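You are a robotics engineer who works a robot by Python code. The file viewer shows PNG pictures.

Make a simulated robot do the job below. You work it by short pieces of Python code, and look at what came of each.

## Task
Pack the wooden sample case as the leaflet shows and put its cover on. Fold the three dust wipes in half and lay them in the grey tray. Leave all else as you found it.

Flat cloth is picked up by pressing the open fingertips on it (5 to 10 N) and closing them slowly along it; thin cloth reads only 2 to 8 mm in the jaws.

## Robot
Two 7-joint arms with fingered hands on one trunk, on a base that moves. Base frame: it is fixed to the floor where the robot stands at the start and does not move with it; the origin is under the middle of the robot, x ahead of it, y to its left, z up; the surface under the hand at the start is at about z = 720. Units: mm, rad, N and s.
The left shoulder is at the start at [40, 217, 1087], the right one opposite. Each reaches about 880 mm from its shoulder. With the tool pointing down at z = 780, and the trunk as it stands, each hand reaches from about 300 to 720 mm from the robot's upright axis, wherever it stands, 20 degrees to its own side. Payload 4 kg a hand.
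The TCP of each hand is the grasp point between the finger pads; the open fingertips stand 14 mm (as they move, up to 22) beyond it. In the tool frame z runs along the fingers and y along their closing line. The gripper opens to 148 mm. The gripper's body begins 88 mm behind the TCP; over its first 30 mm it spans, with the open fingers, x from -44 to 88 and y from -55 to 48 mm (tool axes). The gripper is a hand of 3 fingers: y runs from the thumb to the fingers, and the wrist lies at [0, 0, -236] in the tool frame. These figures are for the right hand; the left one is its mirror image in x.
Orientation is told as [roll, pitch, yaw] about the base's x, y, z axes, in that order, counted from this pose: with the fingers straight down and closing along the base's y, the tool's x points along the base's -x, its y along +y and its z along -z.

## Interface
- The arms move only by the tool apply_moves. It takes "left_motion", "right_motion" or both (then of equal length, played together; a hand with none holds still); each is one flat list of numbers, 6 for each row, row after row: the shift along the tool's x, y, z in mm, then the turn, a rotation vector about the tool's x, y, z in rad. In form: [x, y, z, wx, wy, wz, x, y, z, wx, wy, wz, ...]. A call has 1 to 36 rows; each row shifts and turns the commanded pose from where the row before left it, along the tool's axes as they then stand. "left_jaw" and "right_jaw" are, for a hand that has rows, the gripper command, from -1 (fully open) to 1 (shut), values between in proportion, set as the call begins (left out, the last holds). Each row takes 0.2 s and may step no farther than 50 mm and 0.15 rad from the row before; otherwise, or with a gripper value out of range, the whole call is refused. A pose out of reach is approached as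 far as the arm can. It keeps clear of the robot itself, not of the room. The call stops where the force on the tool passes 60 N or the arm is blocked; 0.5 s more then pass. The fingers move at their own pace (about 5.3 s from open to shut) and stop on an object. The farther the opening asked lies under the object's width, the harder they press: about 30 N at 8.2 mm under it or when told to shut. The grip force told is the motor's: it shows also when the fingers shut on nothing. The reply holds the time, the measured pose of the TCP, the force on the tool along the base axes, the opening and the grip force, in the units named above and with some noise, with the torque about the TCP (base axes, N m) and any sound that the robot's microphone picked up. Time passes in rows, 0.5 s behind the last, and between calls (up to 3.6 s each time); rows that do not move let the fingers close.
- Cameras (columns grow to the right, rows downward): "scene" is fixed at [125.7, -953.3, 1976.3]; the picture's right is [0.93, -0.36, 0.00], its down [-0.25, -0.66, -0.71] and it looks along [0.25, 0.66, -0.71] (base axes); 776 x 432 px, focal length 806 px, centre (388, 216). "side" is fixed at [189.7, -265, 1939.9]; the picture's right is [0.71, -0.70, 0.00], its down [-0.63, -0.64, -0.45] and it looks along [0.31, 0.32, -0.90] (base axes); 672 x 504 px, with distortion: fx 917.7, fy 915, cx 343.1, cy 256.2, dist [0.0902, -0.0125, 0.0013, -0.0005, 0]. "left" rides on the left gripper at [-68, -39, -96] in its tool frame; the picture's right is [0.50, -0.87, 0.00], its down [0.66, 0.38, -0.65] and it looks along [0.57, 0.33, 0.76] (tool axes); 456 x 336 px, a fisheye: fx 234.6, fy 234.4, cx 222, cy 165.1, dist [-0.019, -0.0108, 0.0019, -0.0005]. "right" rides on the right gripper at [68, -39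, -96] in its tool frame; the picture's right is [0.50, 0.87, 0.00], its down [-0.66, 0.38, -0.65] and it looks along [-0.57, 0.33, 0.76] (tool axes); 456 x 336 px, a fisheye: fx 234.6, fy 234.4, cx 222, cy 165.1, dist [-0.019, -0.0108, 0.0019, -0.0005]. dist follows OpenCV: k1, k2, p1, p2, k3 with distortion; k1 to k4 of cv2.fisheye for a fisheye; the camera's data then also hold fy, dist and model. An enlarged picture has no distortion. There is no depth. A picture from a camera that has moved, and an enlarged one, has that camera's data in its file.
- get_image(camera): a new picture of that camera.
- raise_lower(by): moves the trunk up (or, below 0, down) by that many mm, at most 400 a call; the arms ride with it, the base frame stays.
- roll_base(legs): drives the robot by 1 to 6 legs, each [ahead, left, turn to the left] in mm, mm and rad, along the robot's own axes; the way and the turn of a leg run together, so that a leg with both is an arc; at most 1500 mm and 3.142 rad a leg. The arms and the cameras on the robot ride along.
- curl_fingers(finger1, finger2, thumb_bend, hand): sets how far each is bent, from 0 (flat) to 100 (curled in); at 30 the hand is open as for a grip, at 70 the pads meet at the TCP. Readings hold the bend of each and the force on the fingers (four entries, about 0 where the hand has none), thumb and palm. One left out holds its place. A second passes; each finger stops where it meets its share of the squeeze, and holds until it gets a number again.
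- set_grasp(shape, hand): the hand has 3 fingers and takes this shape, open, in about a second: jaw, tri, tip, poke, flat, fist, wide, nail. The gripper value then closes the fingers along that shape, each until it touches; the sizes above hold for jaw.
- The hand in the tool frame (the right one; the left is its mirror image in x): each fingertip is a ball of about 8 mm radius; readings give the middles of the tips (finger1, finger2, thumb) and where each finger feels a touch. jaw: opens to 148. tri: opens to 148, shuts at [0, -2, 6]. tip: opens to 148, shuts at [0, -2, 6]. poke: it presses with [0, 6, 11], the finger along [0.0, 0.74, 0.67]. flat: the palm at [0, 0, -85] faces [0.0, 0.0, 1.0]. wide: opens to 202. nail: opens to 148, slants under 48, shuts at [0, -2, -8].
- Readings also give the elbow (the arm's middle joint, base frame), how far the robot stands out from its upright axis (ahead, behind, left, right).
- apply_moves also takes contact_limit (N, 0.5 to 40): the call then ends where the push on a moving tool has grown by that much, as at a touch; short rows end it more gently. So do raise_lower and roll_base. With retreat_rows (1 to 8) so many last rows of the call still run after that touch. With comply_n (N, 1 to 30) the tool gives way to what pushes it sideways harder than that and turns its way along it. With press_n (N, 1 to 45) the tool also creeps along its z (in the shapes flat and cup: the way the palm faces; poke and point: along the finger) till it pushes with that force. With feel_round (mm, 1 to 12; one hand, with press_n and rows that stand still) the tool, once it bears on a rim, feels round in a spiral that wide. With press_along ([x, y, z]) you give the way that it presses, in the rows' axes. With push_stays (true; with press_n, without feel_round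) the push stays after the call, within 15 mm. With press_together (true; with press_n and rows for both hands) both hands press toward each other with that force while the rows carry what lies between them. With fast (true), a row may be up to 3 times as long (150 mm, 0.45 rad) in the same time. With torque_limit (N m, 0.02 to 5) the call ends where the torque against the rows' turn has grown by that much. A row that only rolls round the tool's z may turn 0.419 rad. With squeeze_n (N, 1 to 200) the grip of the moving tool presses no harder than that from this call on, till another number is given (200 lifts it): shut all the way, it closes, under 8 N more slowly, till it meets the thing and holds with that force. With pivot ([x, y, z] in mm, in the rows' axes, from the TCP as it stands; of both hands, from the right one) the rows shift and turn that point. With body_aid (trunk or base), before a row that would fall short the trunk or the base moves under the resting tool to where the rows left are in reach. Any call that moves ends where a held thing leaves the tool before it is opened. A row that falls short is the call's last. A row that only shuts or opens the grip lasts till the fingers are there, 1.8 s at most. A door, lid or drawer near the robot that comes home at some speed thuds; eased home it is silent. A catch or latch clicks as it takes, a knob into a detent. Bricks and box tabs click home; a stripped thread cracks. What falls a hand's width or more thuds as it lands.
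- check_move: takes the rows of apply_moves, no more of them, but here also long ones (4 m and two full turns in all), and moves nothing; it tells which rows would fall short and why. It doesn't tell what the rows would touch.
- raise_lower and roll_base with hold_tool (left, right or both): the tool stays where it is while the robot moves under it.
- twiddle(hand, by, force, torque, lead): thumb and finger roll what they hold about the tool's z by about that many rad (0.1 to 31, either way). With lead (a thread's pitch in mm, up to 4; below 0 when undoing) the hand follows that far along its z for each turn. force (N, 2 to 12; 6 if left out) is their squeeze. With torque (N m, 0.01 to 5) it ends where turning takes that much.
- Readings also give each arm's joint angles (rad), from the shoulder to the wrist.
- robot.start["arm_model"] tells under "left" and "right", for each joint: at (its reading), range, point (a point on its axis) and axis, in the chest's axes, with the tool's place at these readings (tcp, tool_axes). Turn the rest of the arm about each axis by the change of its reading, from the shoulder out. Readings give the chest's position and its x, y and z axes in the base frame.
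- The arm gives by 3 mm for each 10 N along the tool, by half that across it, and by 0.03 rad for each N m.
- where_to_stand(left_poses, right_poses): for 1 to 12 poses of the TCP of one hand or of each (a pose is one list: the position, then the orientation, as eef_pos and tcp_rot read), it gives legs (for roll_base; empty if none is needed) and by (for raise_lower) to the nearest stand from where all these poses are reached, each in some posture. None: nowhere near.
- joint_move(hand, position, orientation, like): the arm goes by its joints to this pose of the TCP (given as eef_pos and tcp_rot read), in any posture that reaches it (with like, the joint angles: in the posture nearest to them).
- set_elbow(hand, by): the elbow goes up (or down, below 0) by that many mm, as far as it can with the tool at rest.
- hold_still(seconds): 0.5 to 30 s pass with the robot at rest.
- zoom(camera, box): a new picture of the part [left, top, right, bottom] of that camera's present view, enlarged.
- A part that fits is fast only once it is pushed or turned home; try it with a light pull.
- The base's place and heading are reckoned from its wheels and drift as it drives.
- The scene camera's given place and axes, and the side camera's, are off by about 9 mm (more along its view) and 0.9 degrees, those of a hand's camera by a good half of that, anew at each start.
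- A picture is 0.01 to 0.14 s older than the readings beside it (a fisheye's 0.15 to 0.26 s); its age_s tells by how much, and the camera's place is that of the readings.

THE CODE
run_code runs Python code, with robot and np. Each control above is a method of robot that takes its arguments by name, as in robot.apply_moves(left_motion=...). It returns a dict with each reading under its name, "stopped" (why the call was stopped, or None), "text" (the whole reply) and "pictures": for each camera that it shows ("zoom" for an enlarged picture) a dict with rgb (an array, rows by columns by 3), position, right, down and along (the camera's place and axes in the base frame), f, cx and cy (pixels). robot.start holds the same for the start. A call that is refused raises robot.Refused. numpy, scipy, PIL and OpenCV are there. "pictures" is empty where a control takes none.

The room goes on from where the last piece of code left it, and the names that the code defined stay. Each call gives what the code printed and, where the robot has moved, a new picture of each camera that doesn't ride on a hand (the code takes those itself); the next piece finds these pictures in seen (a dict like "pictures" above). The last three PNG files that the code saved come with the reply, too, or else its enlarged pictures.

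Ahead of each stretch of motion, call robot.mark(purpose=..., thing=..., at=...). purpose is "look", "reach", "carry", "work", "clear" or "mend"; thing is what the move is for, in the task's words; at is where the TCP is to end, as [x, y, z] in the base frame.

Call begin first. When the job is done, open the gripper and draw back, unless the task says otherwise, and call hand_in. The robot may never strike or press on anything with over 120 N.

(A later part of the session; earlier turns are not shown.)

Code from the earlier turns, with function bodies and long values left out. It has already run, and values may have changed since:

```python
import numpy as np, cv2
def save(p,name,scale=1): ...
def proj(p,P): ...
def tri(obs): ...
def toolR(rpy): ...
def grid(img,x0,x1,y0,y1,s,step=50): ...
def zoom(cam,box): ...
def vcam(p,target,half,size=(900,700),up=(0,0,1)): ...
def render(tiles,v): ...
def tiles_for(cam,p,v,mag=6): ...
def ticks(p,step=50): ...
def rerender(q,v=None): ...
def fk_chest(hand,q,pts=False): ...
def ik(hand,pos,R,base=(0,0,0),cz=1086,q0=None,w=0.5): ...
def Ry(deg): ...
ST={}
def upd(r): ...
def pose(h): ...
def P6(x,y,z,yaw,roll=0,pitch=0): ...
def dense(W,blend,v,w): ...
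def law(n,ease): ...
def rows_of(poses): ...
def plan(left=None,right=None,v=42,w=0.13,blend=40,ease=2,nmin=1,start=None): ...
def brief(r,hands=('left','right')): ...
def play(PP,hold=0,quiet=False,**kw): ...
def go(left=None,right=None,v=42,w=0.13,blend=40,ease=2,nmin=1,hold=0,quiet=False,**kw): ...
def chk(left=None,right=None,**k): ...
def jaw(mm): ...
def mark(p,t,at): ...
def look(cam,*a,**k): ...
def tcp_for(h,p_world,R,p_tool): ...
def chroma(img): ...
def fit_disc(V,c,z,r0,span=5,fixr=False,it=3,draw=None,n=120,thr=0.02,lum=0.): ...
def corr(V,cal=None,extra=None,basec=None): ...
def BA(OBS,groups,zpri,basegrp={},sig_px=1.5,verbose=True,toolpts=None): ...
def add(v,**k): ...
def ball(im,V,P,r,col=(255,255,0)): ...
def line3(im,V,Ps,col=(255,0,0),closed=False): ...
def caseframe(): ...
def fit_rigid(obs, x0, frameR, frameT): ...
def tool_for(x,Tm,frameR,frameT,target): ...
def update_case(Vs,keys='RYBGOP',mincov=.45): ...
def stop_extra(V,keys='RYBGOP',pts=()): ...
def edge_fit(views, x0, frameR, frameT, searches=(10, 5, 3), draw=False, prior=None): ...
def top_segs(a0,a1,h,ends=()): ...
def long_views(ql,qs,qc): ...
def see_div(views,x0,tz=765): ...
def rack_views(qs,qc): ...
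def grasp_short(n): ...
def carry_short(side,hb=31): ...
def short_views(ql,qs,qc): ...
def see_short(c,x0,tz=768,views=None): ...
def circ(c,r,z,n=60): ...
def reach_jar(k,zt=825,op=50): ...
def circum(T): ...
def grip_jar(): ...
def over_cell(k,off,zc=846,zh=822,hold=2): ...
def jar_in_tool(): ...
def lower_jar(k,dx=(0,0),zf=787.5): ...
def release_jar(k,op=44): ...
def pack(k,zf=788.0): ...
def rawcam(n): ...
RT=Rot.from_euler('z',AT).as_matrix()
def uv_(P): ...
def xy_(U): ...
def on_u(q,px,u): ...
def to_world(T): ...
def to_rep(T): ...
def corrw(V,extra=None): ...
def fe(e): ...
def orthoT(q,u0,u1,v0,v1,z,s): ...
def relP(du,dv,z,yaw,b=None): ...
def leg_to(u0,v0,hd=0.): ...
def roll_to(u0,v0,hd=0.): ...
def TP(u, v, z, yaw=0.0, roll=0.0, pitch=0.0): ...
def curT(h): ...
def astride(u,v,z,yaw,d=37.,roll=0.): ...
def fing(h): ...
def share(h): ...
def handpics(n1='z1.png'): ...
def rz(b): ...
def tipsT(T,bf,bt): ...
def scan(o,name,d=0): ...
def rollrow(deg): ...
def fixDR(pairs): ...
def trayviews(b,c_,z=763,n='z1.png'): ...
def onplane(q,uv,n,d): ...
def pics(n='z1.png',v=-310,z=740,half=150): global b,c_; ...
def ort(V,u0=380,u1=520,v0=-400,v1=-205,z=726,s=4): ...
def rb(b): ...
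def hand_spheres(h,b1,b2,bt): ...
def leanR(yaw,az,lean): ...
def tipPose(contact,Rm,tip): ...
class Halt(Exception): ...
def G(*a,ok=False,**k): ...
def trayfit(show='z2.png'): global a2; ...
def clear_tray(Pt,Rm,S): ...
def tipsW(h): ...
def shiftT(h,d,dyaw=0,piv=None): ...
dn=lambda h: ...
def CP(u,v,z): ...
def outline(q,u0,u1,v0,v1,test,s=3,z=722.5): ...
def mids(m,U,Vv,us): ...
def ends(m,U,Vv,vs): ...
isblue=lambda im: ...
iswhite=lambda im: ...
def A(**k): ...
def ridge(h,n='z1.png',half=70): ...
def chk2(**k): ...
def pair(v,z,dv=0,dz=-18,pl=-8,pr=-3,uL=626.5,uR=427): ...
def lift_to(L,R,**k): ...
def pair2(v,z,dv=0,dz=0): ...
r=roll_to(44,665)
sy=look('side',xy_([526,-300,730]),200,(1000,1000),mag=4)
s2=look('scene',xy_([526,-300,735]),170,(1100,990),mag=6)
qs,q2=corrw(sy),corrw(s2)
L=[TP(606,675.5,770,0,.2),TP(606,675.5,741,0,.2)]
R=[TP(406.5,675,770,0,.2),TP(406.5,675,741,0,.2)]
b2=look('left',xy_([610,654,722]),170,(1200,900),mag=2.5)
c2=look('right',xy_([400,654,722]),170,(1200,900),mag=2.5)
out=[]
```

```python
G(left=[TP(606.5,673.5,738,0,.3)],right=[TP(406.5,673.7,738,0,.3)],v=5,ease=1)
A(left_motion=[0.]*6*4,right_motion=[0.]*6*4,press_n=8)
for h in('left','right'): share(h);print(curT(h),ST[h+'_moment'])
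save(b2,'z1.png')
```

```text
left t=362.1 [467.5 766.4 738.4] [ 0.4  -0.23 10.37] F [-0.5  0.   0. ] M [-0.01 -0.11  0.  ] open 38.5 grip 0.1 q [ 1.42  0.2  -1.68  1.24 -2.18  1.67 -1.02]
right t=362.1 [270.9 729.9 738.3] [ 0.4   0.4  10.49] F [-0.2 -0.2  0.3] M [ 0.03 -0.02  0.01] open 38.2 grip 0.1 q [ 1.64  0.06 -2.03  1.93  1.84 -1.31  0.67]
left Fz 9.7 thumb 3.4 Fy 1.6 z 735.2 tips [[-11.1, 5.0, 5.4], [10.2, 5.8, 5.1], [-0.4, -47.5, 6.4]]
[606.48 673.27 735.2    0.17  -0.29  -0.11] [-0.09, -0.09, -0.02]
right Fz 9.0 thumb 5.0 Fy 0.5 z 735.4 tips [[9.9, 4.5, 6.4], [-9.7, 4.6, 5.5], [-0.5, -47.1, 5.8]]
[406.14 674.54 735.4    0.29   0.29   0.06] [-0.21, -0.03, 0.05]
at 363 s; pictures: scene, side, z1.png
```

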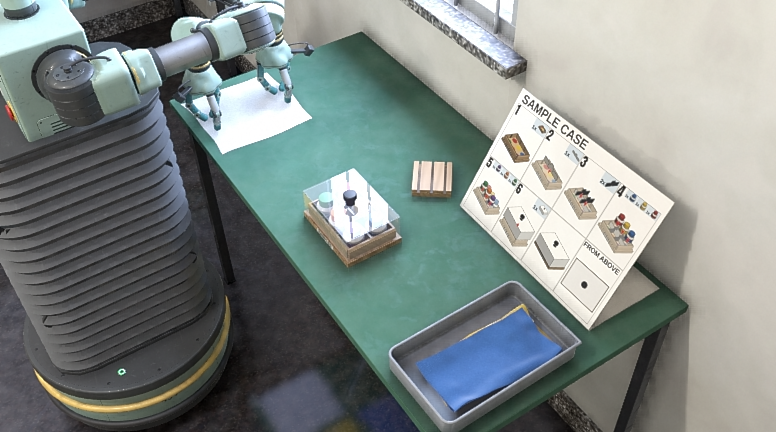

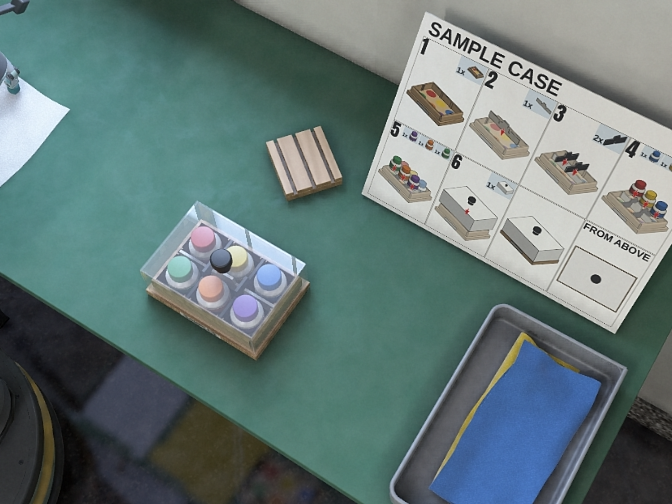

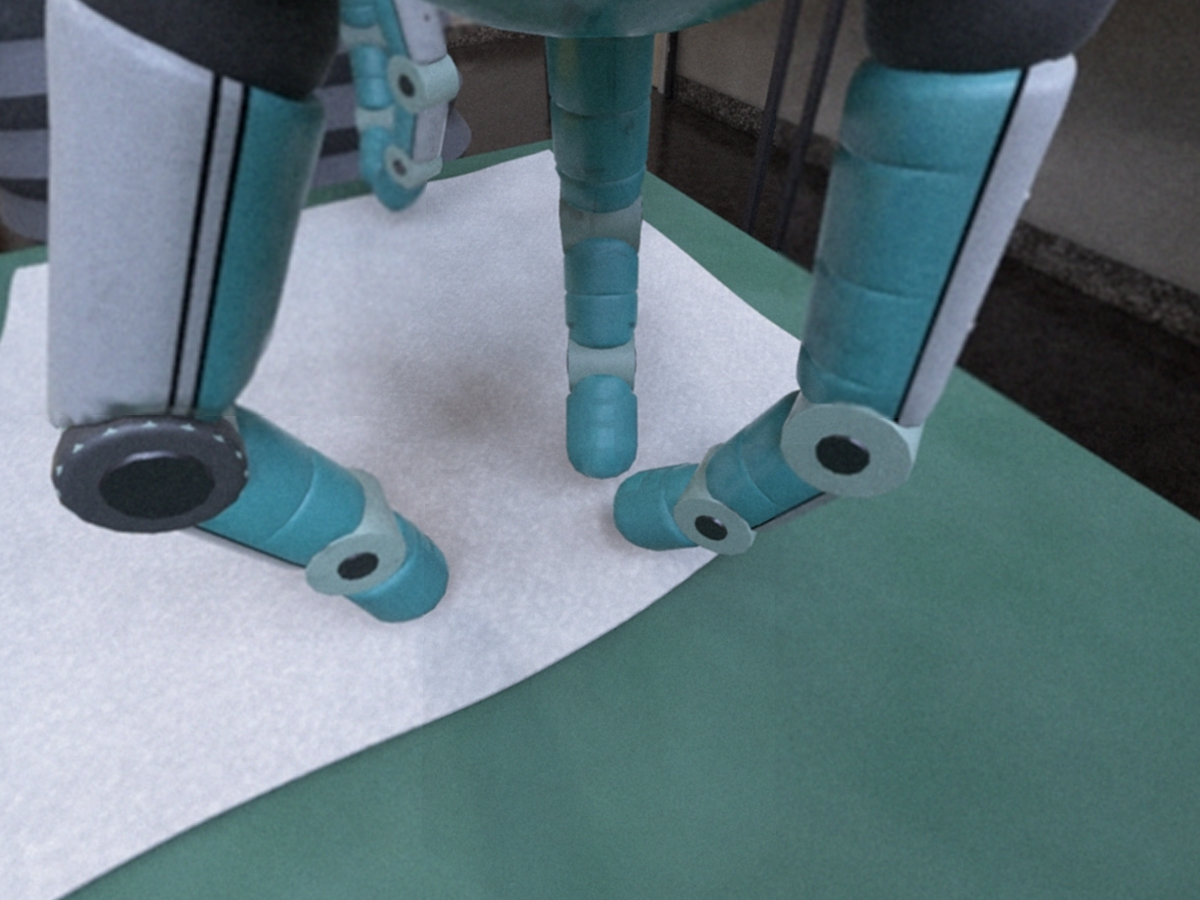

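```python
upd(robot.curl_fingers(thumb_bend=60,hand='right'));upd(robot.curl_fingers(thumb_bend=60,hand='left'))
for h in('left','right'): share(h)
rows=rollrow(-1.4)*2+[0.]*6*1
A(left_motion=rows,right_motion=rows,press_n=9)
for h in('left','right'): share(h);print(tipsW(h))
def ridges(n='z1.png',half=70):
    global VL,VR
    VL=ridge('left',None,half);VR=ridge('right',None,half);save(np.hstack([VL['rgb'],VR['rgb']]),n)
ridges()
save(np.hstack([grid(orthoT(corrw(VL),570,650,610,700,723,8),570,650,610,700,8,10),grid(orthoT(corrw(VR),360,440,610,700,723,8),360,440,610,700,8,10)]),'z2.png')
```

```text
left Fz 8.6 thumb 12.8 Fy -5.1 z 736.0 tips [[-11.1, 5.0, 5.4], [10.2, 5.8, 5.1], [0.0, -34.1, 7.9]]
right Fz 11.7 thumb 17.8 Fy -5.9 z 736.2 tips [[10.2, 6.1, 6.5], [-10.5, 5.0, 6.1], [0.3, -34.1, 7.9]]
left Fz 8.4 thumb -2.5 Fy -2.5 z 734.7 tips [[-10.0, 3.2, 4.5], [9.2, 2.4, 4.6], [-0.8, -26.4, 6.1]]
[[616.53 674.84 730.08]
 [597.33 674.01 729.96]
 [607.37 645.19 729.85]]
right Fz 5.9 thumb 2.3 Fy -1.2 z 735.1 tips [[9.3, 3.2, 5.0], [-9.5, 4.1, 5.0], [0.0, -26.9, 6.1]]
[[396.65 677.23 730.01]
 [415.45 678.15 729.88]
 [405.99 647.12 730.19]]
at 366 s; pictures: scene, side, z1.png, z2.png
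```

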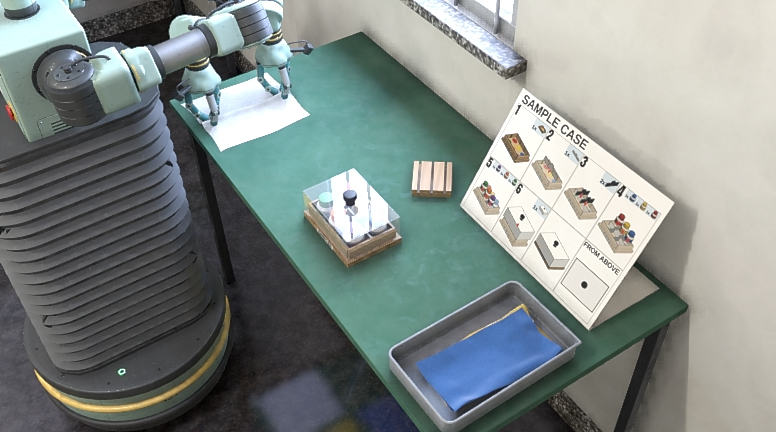

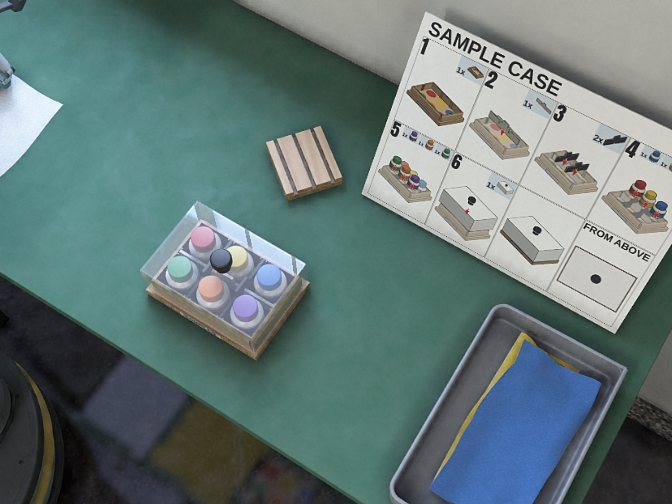

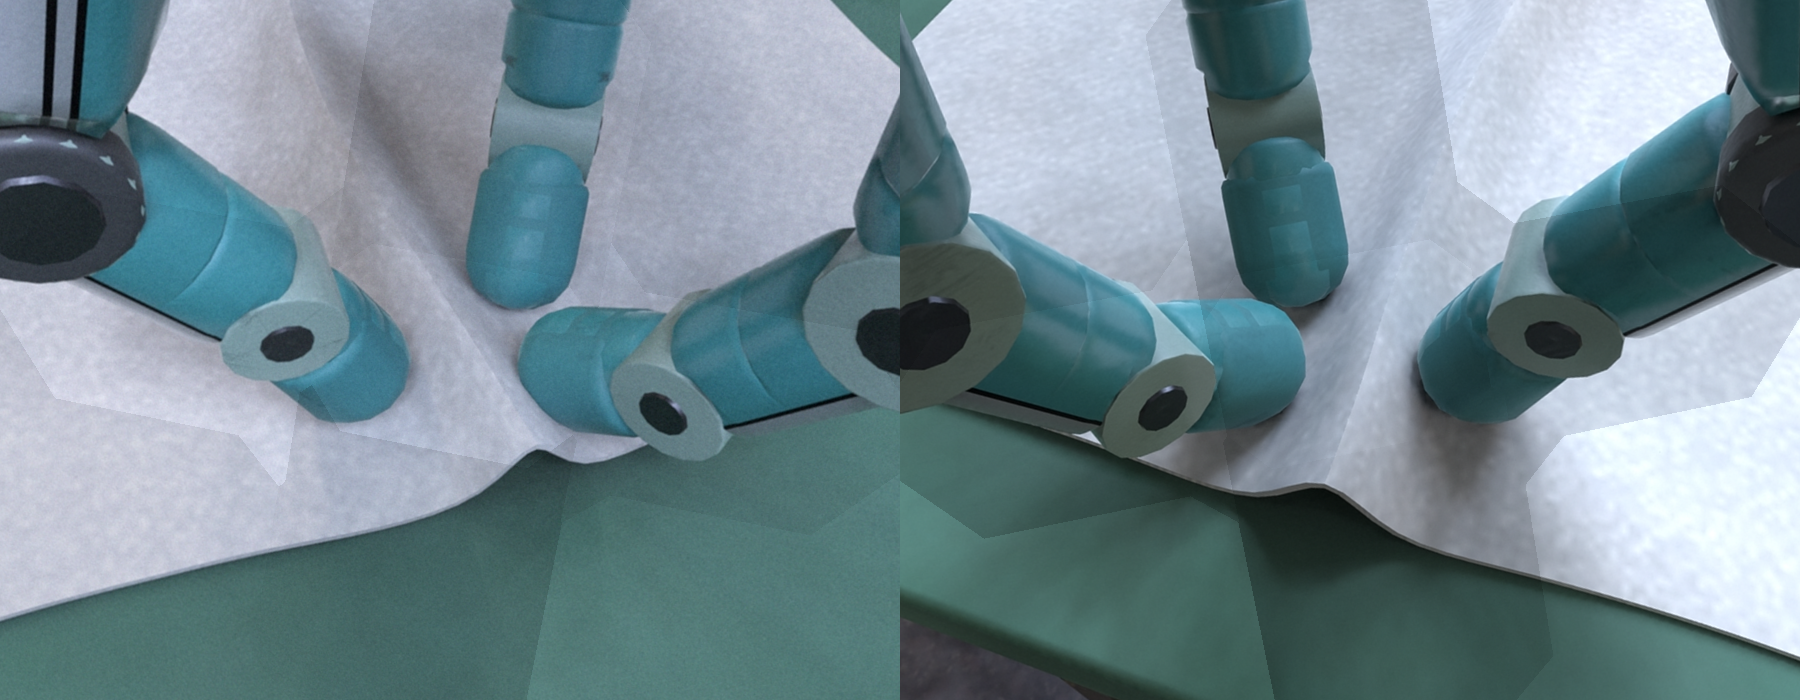

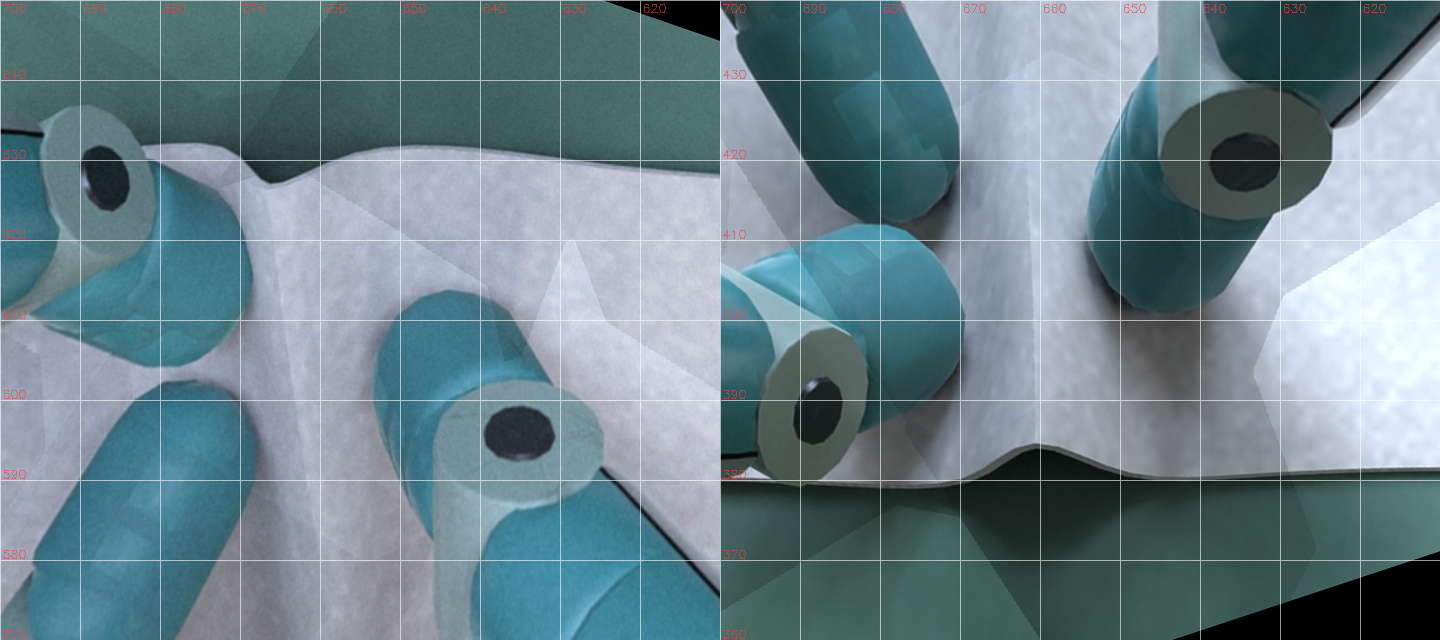

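```python
upd(robot.curl_fingers(thumb_bend=70,hand='right'));upd(robot.curl_fingers(thumb_bend=70,hand='left'))
for h in('left','right'): share(h)
rows=rollrow(-1.2)*2+[0.]*6*1
A(left_motion=rows,right_motion=rows,press_n=6)
for h in('left','right'): share(h);print(tipsW(h))
ridges(half=50)
```

```text
left Fz 10.1 thumb 15.3 Fy -7.6 z 736.5 tips [[-10.4, 6.3, 5.4], [10.1, 5.7, 6.7], [0.3, -15.0, 8.2]]
right Fz 11.1 thumb 16.8 Fy -6.5 z 737.0 tips [[9.0, 6.4, 5.6], [-9.5, 5.0, 6.2], [0.6, -13.7, 7.5]]
left Fz 5.1 thumb -2.9 Fy -4.8 z 735.8 tips [[-10.7, 5.1, 6.7], [9.8, 5.8, 5.7], [0.3, -12.1, 7.0]]
[[617.33 675.7  728.7 ]
 [596.82 676.46 729.57]
 [606.34 658.53 729.93]]
right Fz 4.1 thumb -0.6 Fy -1.3 z 736.3 tips [[9.0, 6.4, 5.6], [-9.5, 6.6, 6.2], [0.0, -11.4, 6.5]]
[[397.68 679.61 730.19]
 [416.18 679.82 729.58]
 [406.73 661.83 730.76]]
at 369 s; pictures: scene, side, z1.png
```

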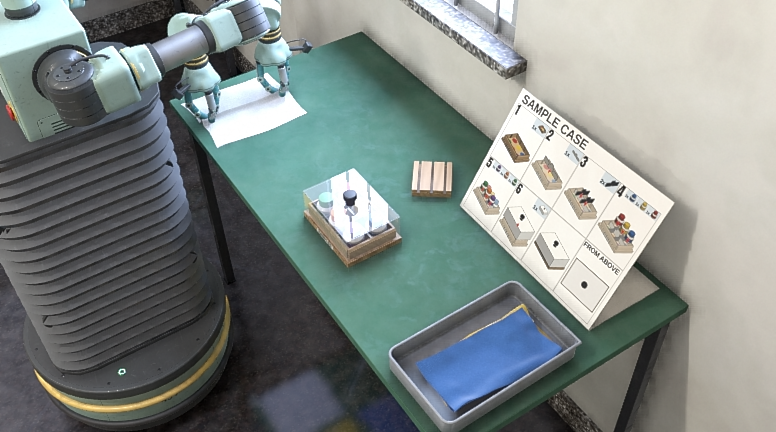

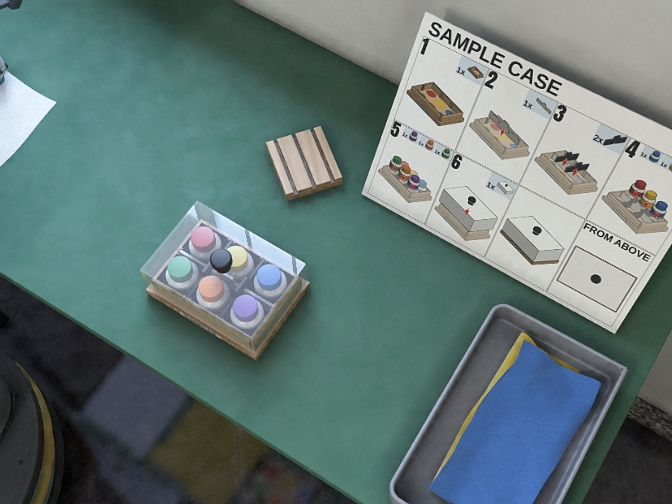

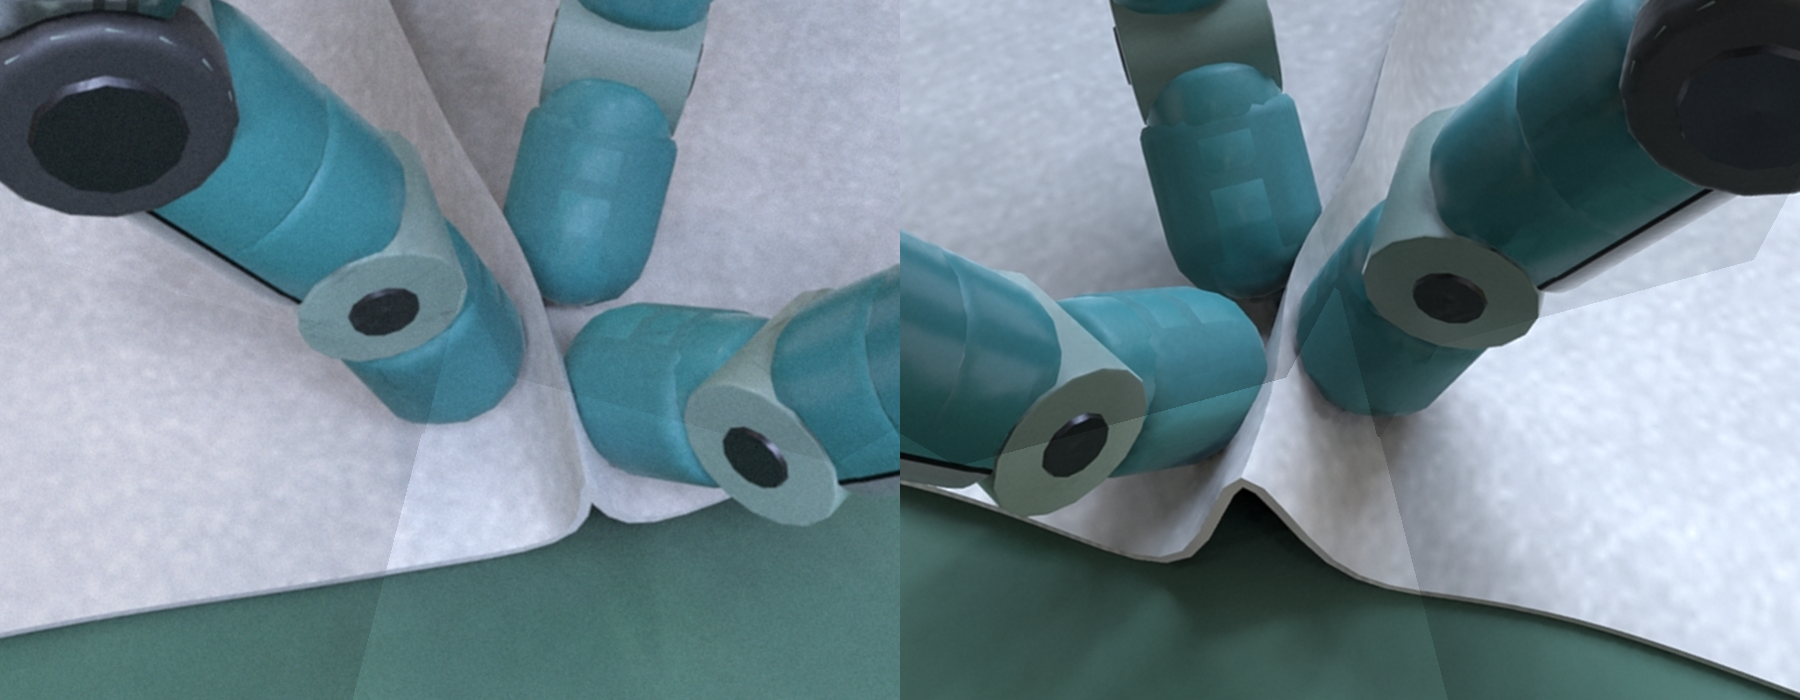

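```python
A(left_motion=[0.]*6*3,right_motion=[0.]*6*3,left_jaw=1,right_jaw=1,squeeze_n=20);fing('left');fing('right')
mark('carry','white dust wipe',TP(406.5,660,990,0))
cl,cr=curT('left'),curT('right')
G(left=[TP(cl[0],cl[1],752,0,-3),TP(cl[0]-.5,672,785,0,0)],right=[TP(cr[0],cr[1],752,0,-3),TP(cr[0],672,785,0,0)],v=9,blend=8,ease=1,hold=1,ok=True)
fing('left');fing('right')
ridges(half=120)
```

```text
left [606.64 671.92 735.2   -5.21  -0.17  -0.05] bend [71.0, 72.0, 70.0] tips [[-5.8, 3.6, 4.9], [2.8, 4.8, 3.8], [0.1, -10.0, 6.8]] f [0.0, 0.0, 0.0, 0.0, 0.0, 0.0] F [0.6, -1.9, 4.8] M [-0.05, 0.0, 0.02] open 1.8
right [407.03 673.86 736.2   -4.58  -0.11   0.18] bend [72.0, 70.0, 70.0] tips [[2.9, 6.3, 4.5], [-5.7, 5.0, 5.9], [-0.6, -8.9, 7.4]] f [0.0, 0.0, 0.1, 0.1, 0.1, 0.0] F [1.3, 0.6, 3.8] M [-0.07, 0.03, -0.01] open 0.0
left t=372.1 [466.3 765.8 782. ] [ 0.4  0.  10.6] F [-0.6  0.1 -0.7] M [-0.05 -0.02  0.  ] open 1.6 grip 20.0 q [ 1.5   0.21 -1.68  1.29 -2.14  1.73 -1.02]
right t=372.1 [270.6 729.1 783.6] [-0.29  0.23 10.31] F [ 1.4  0.2 -1. ] M [-0.03  0.13  0.01] open 0.0 grip 20.0 q [ 1.75  0.07 -1.99  1.97  1.96 -1.34  0.67]
left [605.31 672.98 782.     0.4    0.     0.06] bend [71.0, 72.0, 70.0] tips [[-5.8, 3.6, 4.9], [4.4, 4.8, 3.8], [0.3, -11.5, 7.4]] f [0.1, 0.0, 0.0, 0.0, 0.1, 0.0] F [-0.6, 0.1, -0.7] M [-0.05, -0.02, 0.0] open 1.6
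right [406.2  672.7  783.6   -0.29   0.23  -0.23] bend [72.0, 70.0, 70.0] tips [[3.0, 5.9, 4.9], [-6.3, 4.4, 5.4], [-0.6, -8.9, 7.4]] f [0.1, 0.0, 0.0, 0.1, 0.0, 0.0] F [1.4, 0.2, -1.0] M [-0.03, 0.13, 0.01] open 0.0
at 375 s; pictures: scene, side, z1.png
```

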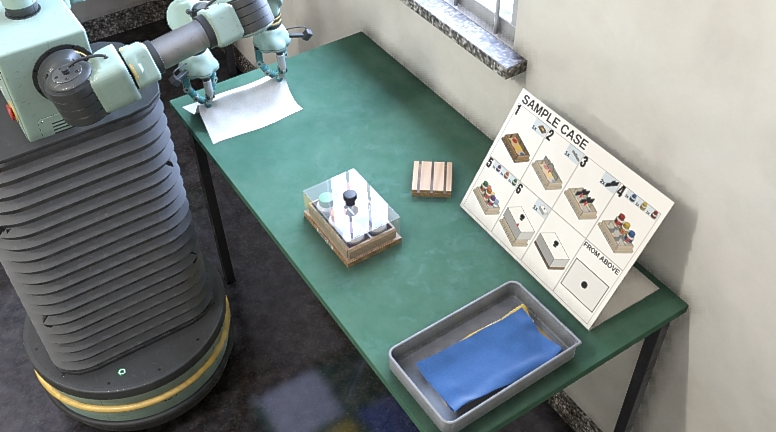

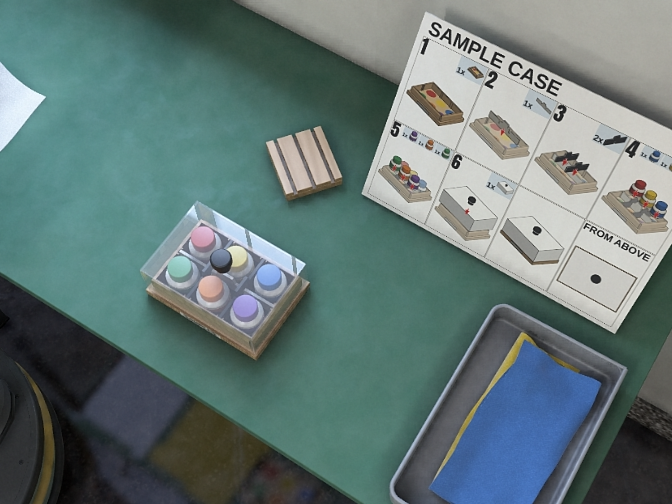

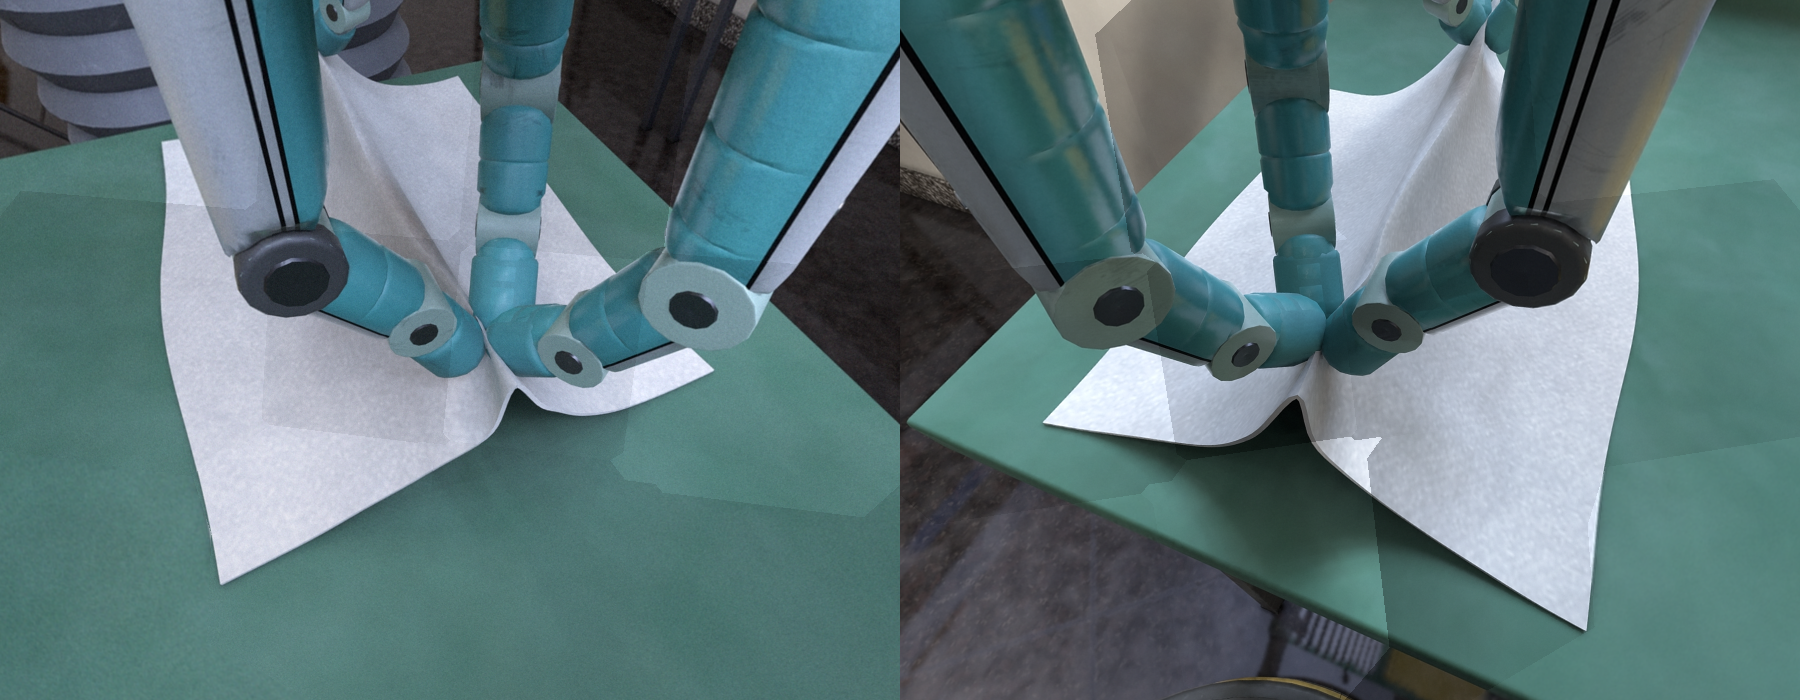

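```python
L=[TP(604,660,880,0),TP(603,645,988,0)];R=[TP(406,660,880,0),TP(405,645,988,0)]
chk2(left=L,right=R,v=26)
G(left=L,right=R,v=26,hold=2)
b=look('left',xy_([570,645,920]),150,(700,640),mag=2.5)
c_=look('right',xy_([440,645,920]),150,(700,640),mag=2.5)
a=look('scene',xy_([505,645,900]),170,(800,640),mag=4)
save(a,'z1.png');save(np.hstack([b['rgb'],c_['rgb']]),'z2.png')
```

```text
10 every row is in reach
left t=381.4 [470.4 737.3 987.8] [ 0.29  0.11 10.49] F [-0.7 -0.1 -1.2] M [-0.04 -0.05  0.01] open 1.6 grip 20.1 q [ 1.87  0.11 -1.64  1.15 -1.97  2.04 -1.23]
right t=381.4 [275.2 700.5 987.9] [-0.23  0.11 10.77] F [ 0.7  1.1 -0.1] M [-0.19  0.02  0.01] open 0.0 grip 20.1 q [ 2.17  0.21 -1.79  1.97  2.55 -1.55  0.5 ]
at 383 s; pictures: scene, side, z1.png, z2.png
```

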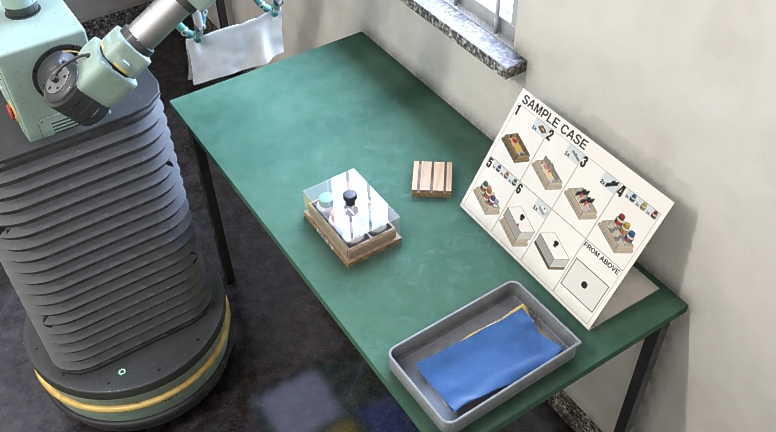

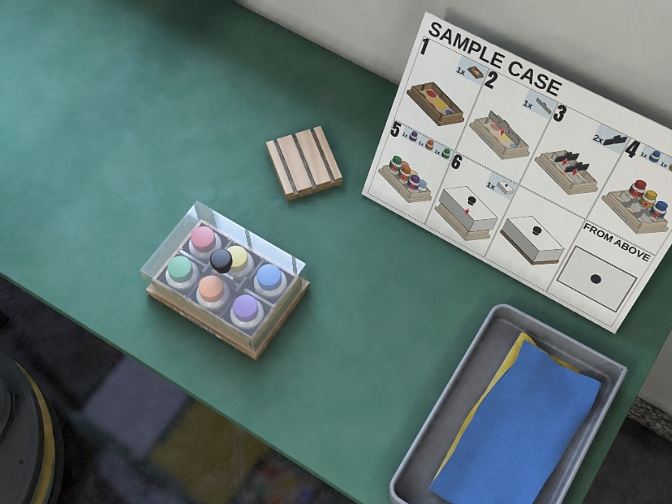

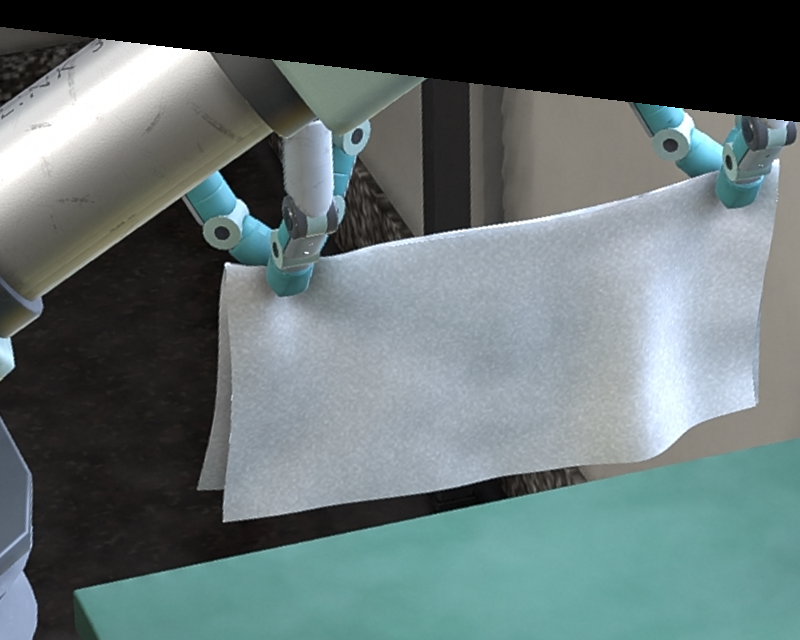

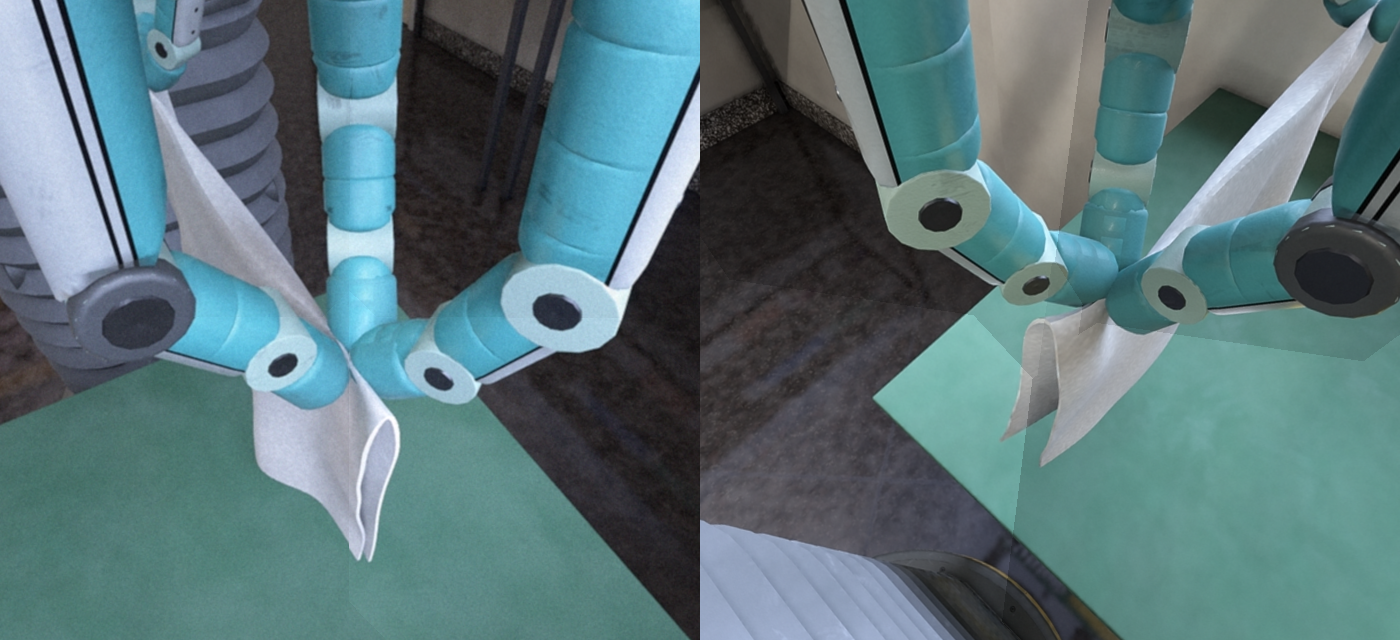

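```python
qa,qb,qc=corrw(a),corrw(b),corrw(c_)
for n,o in dict(NR=[(qa,(223,521)),(qc,(341,466))],NL=[(qa,(197,490)),(qc,(300,442))],FR=[(qa,(755,406)),(qb,(360,560))],FL=[(qa,(758,403)),(qb,(371,561))],flute=[(qa,(655,456)),(qb,(260,468))]).items():
    X,e=tri(o);print(n,uv_(X),e)
print(curT('left'),curT('right'))
mark('carry','white dust wipe',TP(423,-330,988,0))
r=roll_to(60,-330)
if r.get('stopped'): raise Halt(r['stopped'])
print(curT('left'),curT('right'))
b=look('left',xy_([560,-300,740]),260,(900,800),mag=2)
c_=look('right',xy_([480,-300,740]),260,(900,800),mag=2)
trayfit('z1.png')
```

```text
NR [377.45 644.68 858.79] [0.26 0.26]
NL [372.92 667.04 861.72] [0.07 0.07]
FR [620.04 638.55 864.23] [0.47 0.47]
FL [622.68 642.16 863.19] [0.1 0.1]
flute [563.74 618.75 863.99] [0.53 0.53]
[604.13 644.21 987.8    0.29   0.11  -0.05] [405.49 643.74 987.9   -0.23   0.11   0.23]
leg [21.073724686513444, -966.8715861867317, -0.0020604431775221588]
left t=387.4 [ 660.9 -190.   988.6] [0.29 0.11 9.91] F [-0.4  0.  -0.6] M [-0.05 -0.02  0.  ] open 1.6 grip 20.2 q [ 1.87  0.12 -1.64  1.15 -1.97  2.04 -1.23]
right t=387.4 [ 465.4 -224.2  987.5] [ 0.23 -0.11 10.08] F [ 0.7 -0.7  0.2] M [0.1  0.05 0.01] open 0.0 grip 19.9 q [ 2.17  0.21 -1.79  1.97  2.54 -1.54  0.5 ]
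base uv [  59.09 -298.6     0.  ] -0.2257199790799499
[ 621.81 -302.29  988.6     0.29    0.11   -0.63] [ 423.35 -300.15  987.5     0.23   -0.11   -0.45]
at 389 s; pictures: scene, side, z1.png
```

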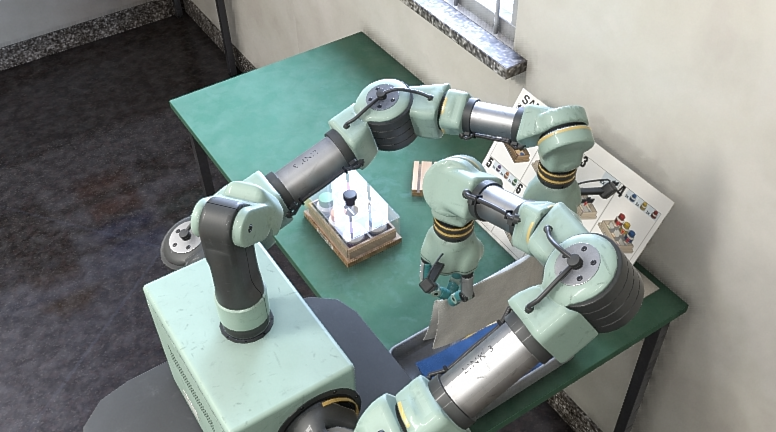

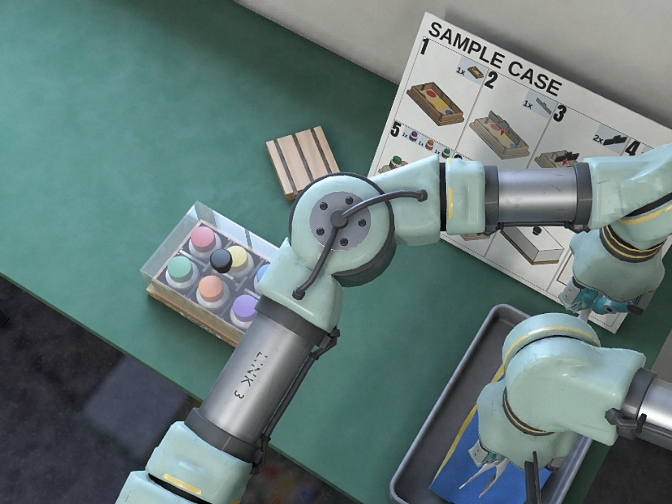

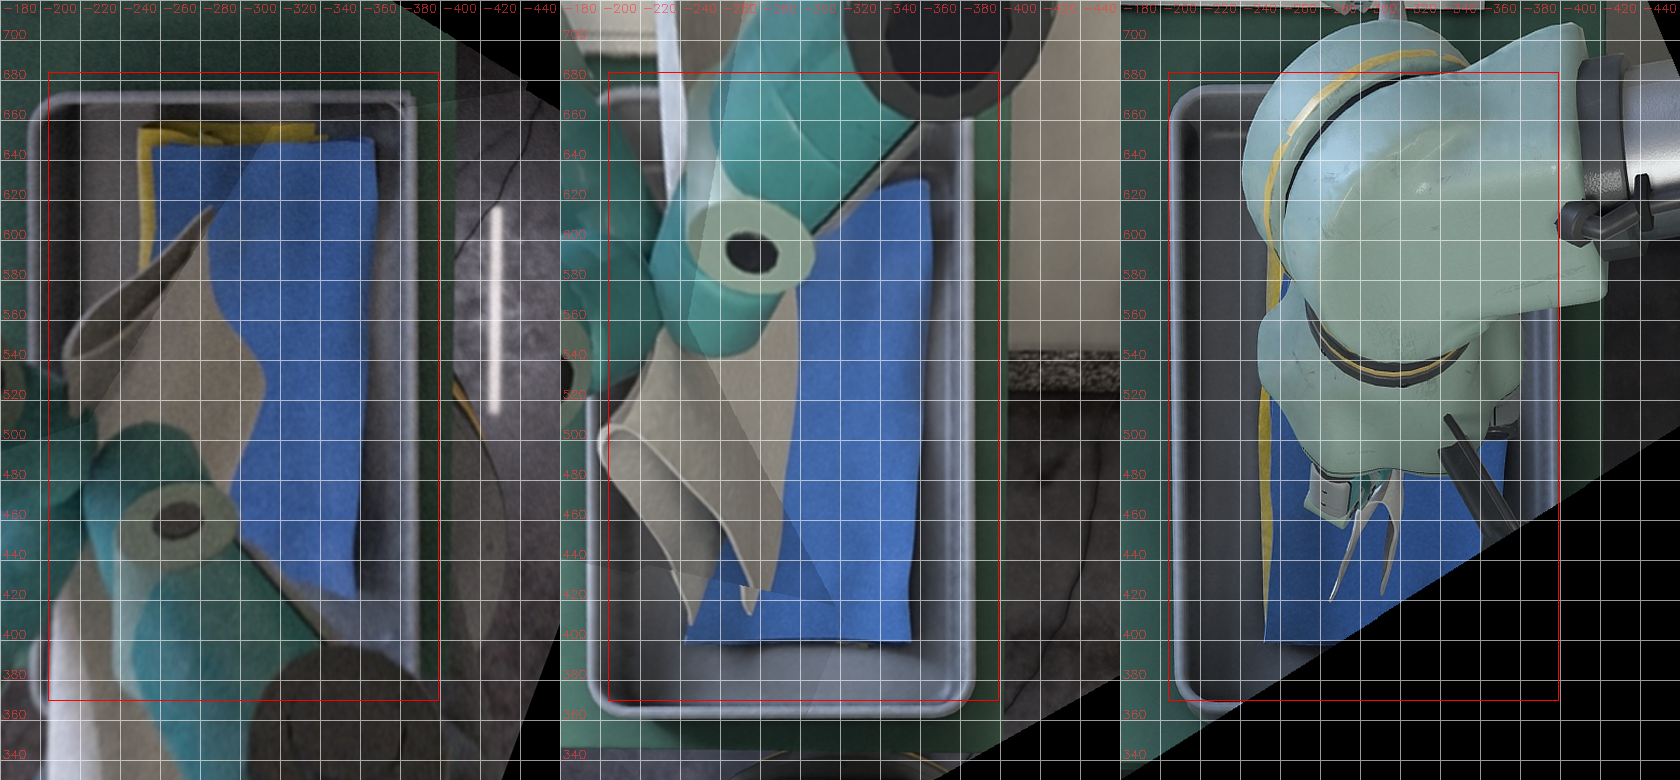

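```python
fixDR([((674.5,-193.5),(677.3,-204.5)),((675,-388.5),(679.3,-398.5)),((361,-193),(363.5,-207.7)),((361,-387.5),(365.5,-401.7))])
print(curT('left'),curT('right'))
def pair3(v,z,dv=0,dz=0): return TP(626,v+dv,z+dz,0),TP(428,v,z,0)
W=[pair3(-400,935),pair3(-434,900),pair3(-432,862),pair3(-370,846),pair3(-315,818),pair3(-283,791),pair3(-268,773)]
L,R=[w[0] for w in W],[w[1] for w in W]
chk2(left=L,right=R,v=20,blend=18)
for h,T in zip(('left','right'),pair3(-239,750)):
    w=to_world(T);print(clear_tray(uv_(w[:3]),RT.T@toolR(w[3:]),hand_spheres(h,70,70,69))[0])
c2=look('right',xy_([450,-650,900]),700,(900,700),mag=1.5);b2=look('left',xy_([300,-650,900]),700,(900,700),mag=1.5)
save(np.hstack([b2['rgb'],c2['rgb']]),'z1.png');print(uv_(to_world(ST['right_elbow'])))
```

```text
dtheta 0.6646144967640557 res [[0.5, -0.2], [-0.5, 0.5], [0.2, -0.4], [-0.2, 0.0]] {'b': array([ 107. , -289.3]), 'c': array([26.53, -4.32,  0.06])}
[ 625.46 -313.56  988.6     0.29    0.11    0.04] [ 426.99 -313.72  987.5     0.23   -0.11    0.21]
21 every row is in reach
{'near': 209.1, 'far': 13.8, 'left': 5.0, 'right': 108.0}
{'near': 22.9, 'far': 199.5, 'left': 3.0, 'right': 109.9}
[ 407.92 -584.26 1287.  ]
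at 389 s; pictures: scene, side, z1.png
```

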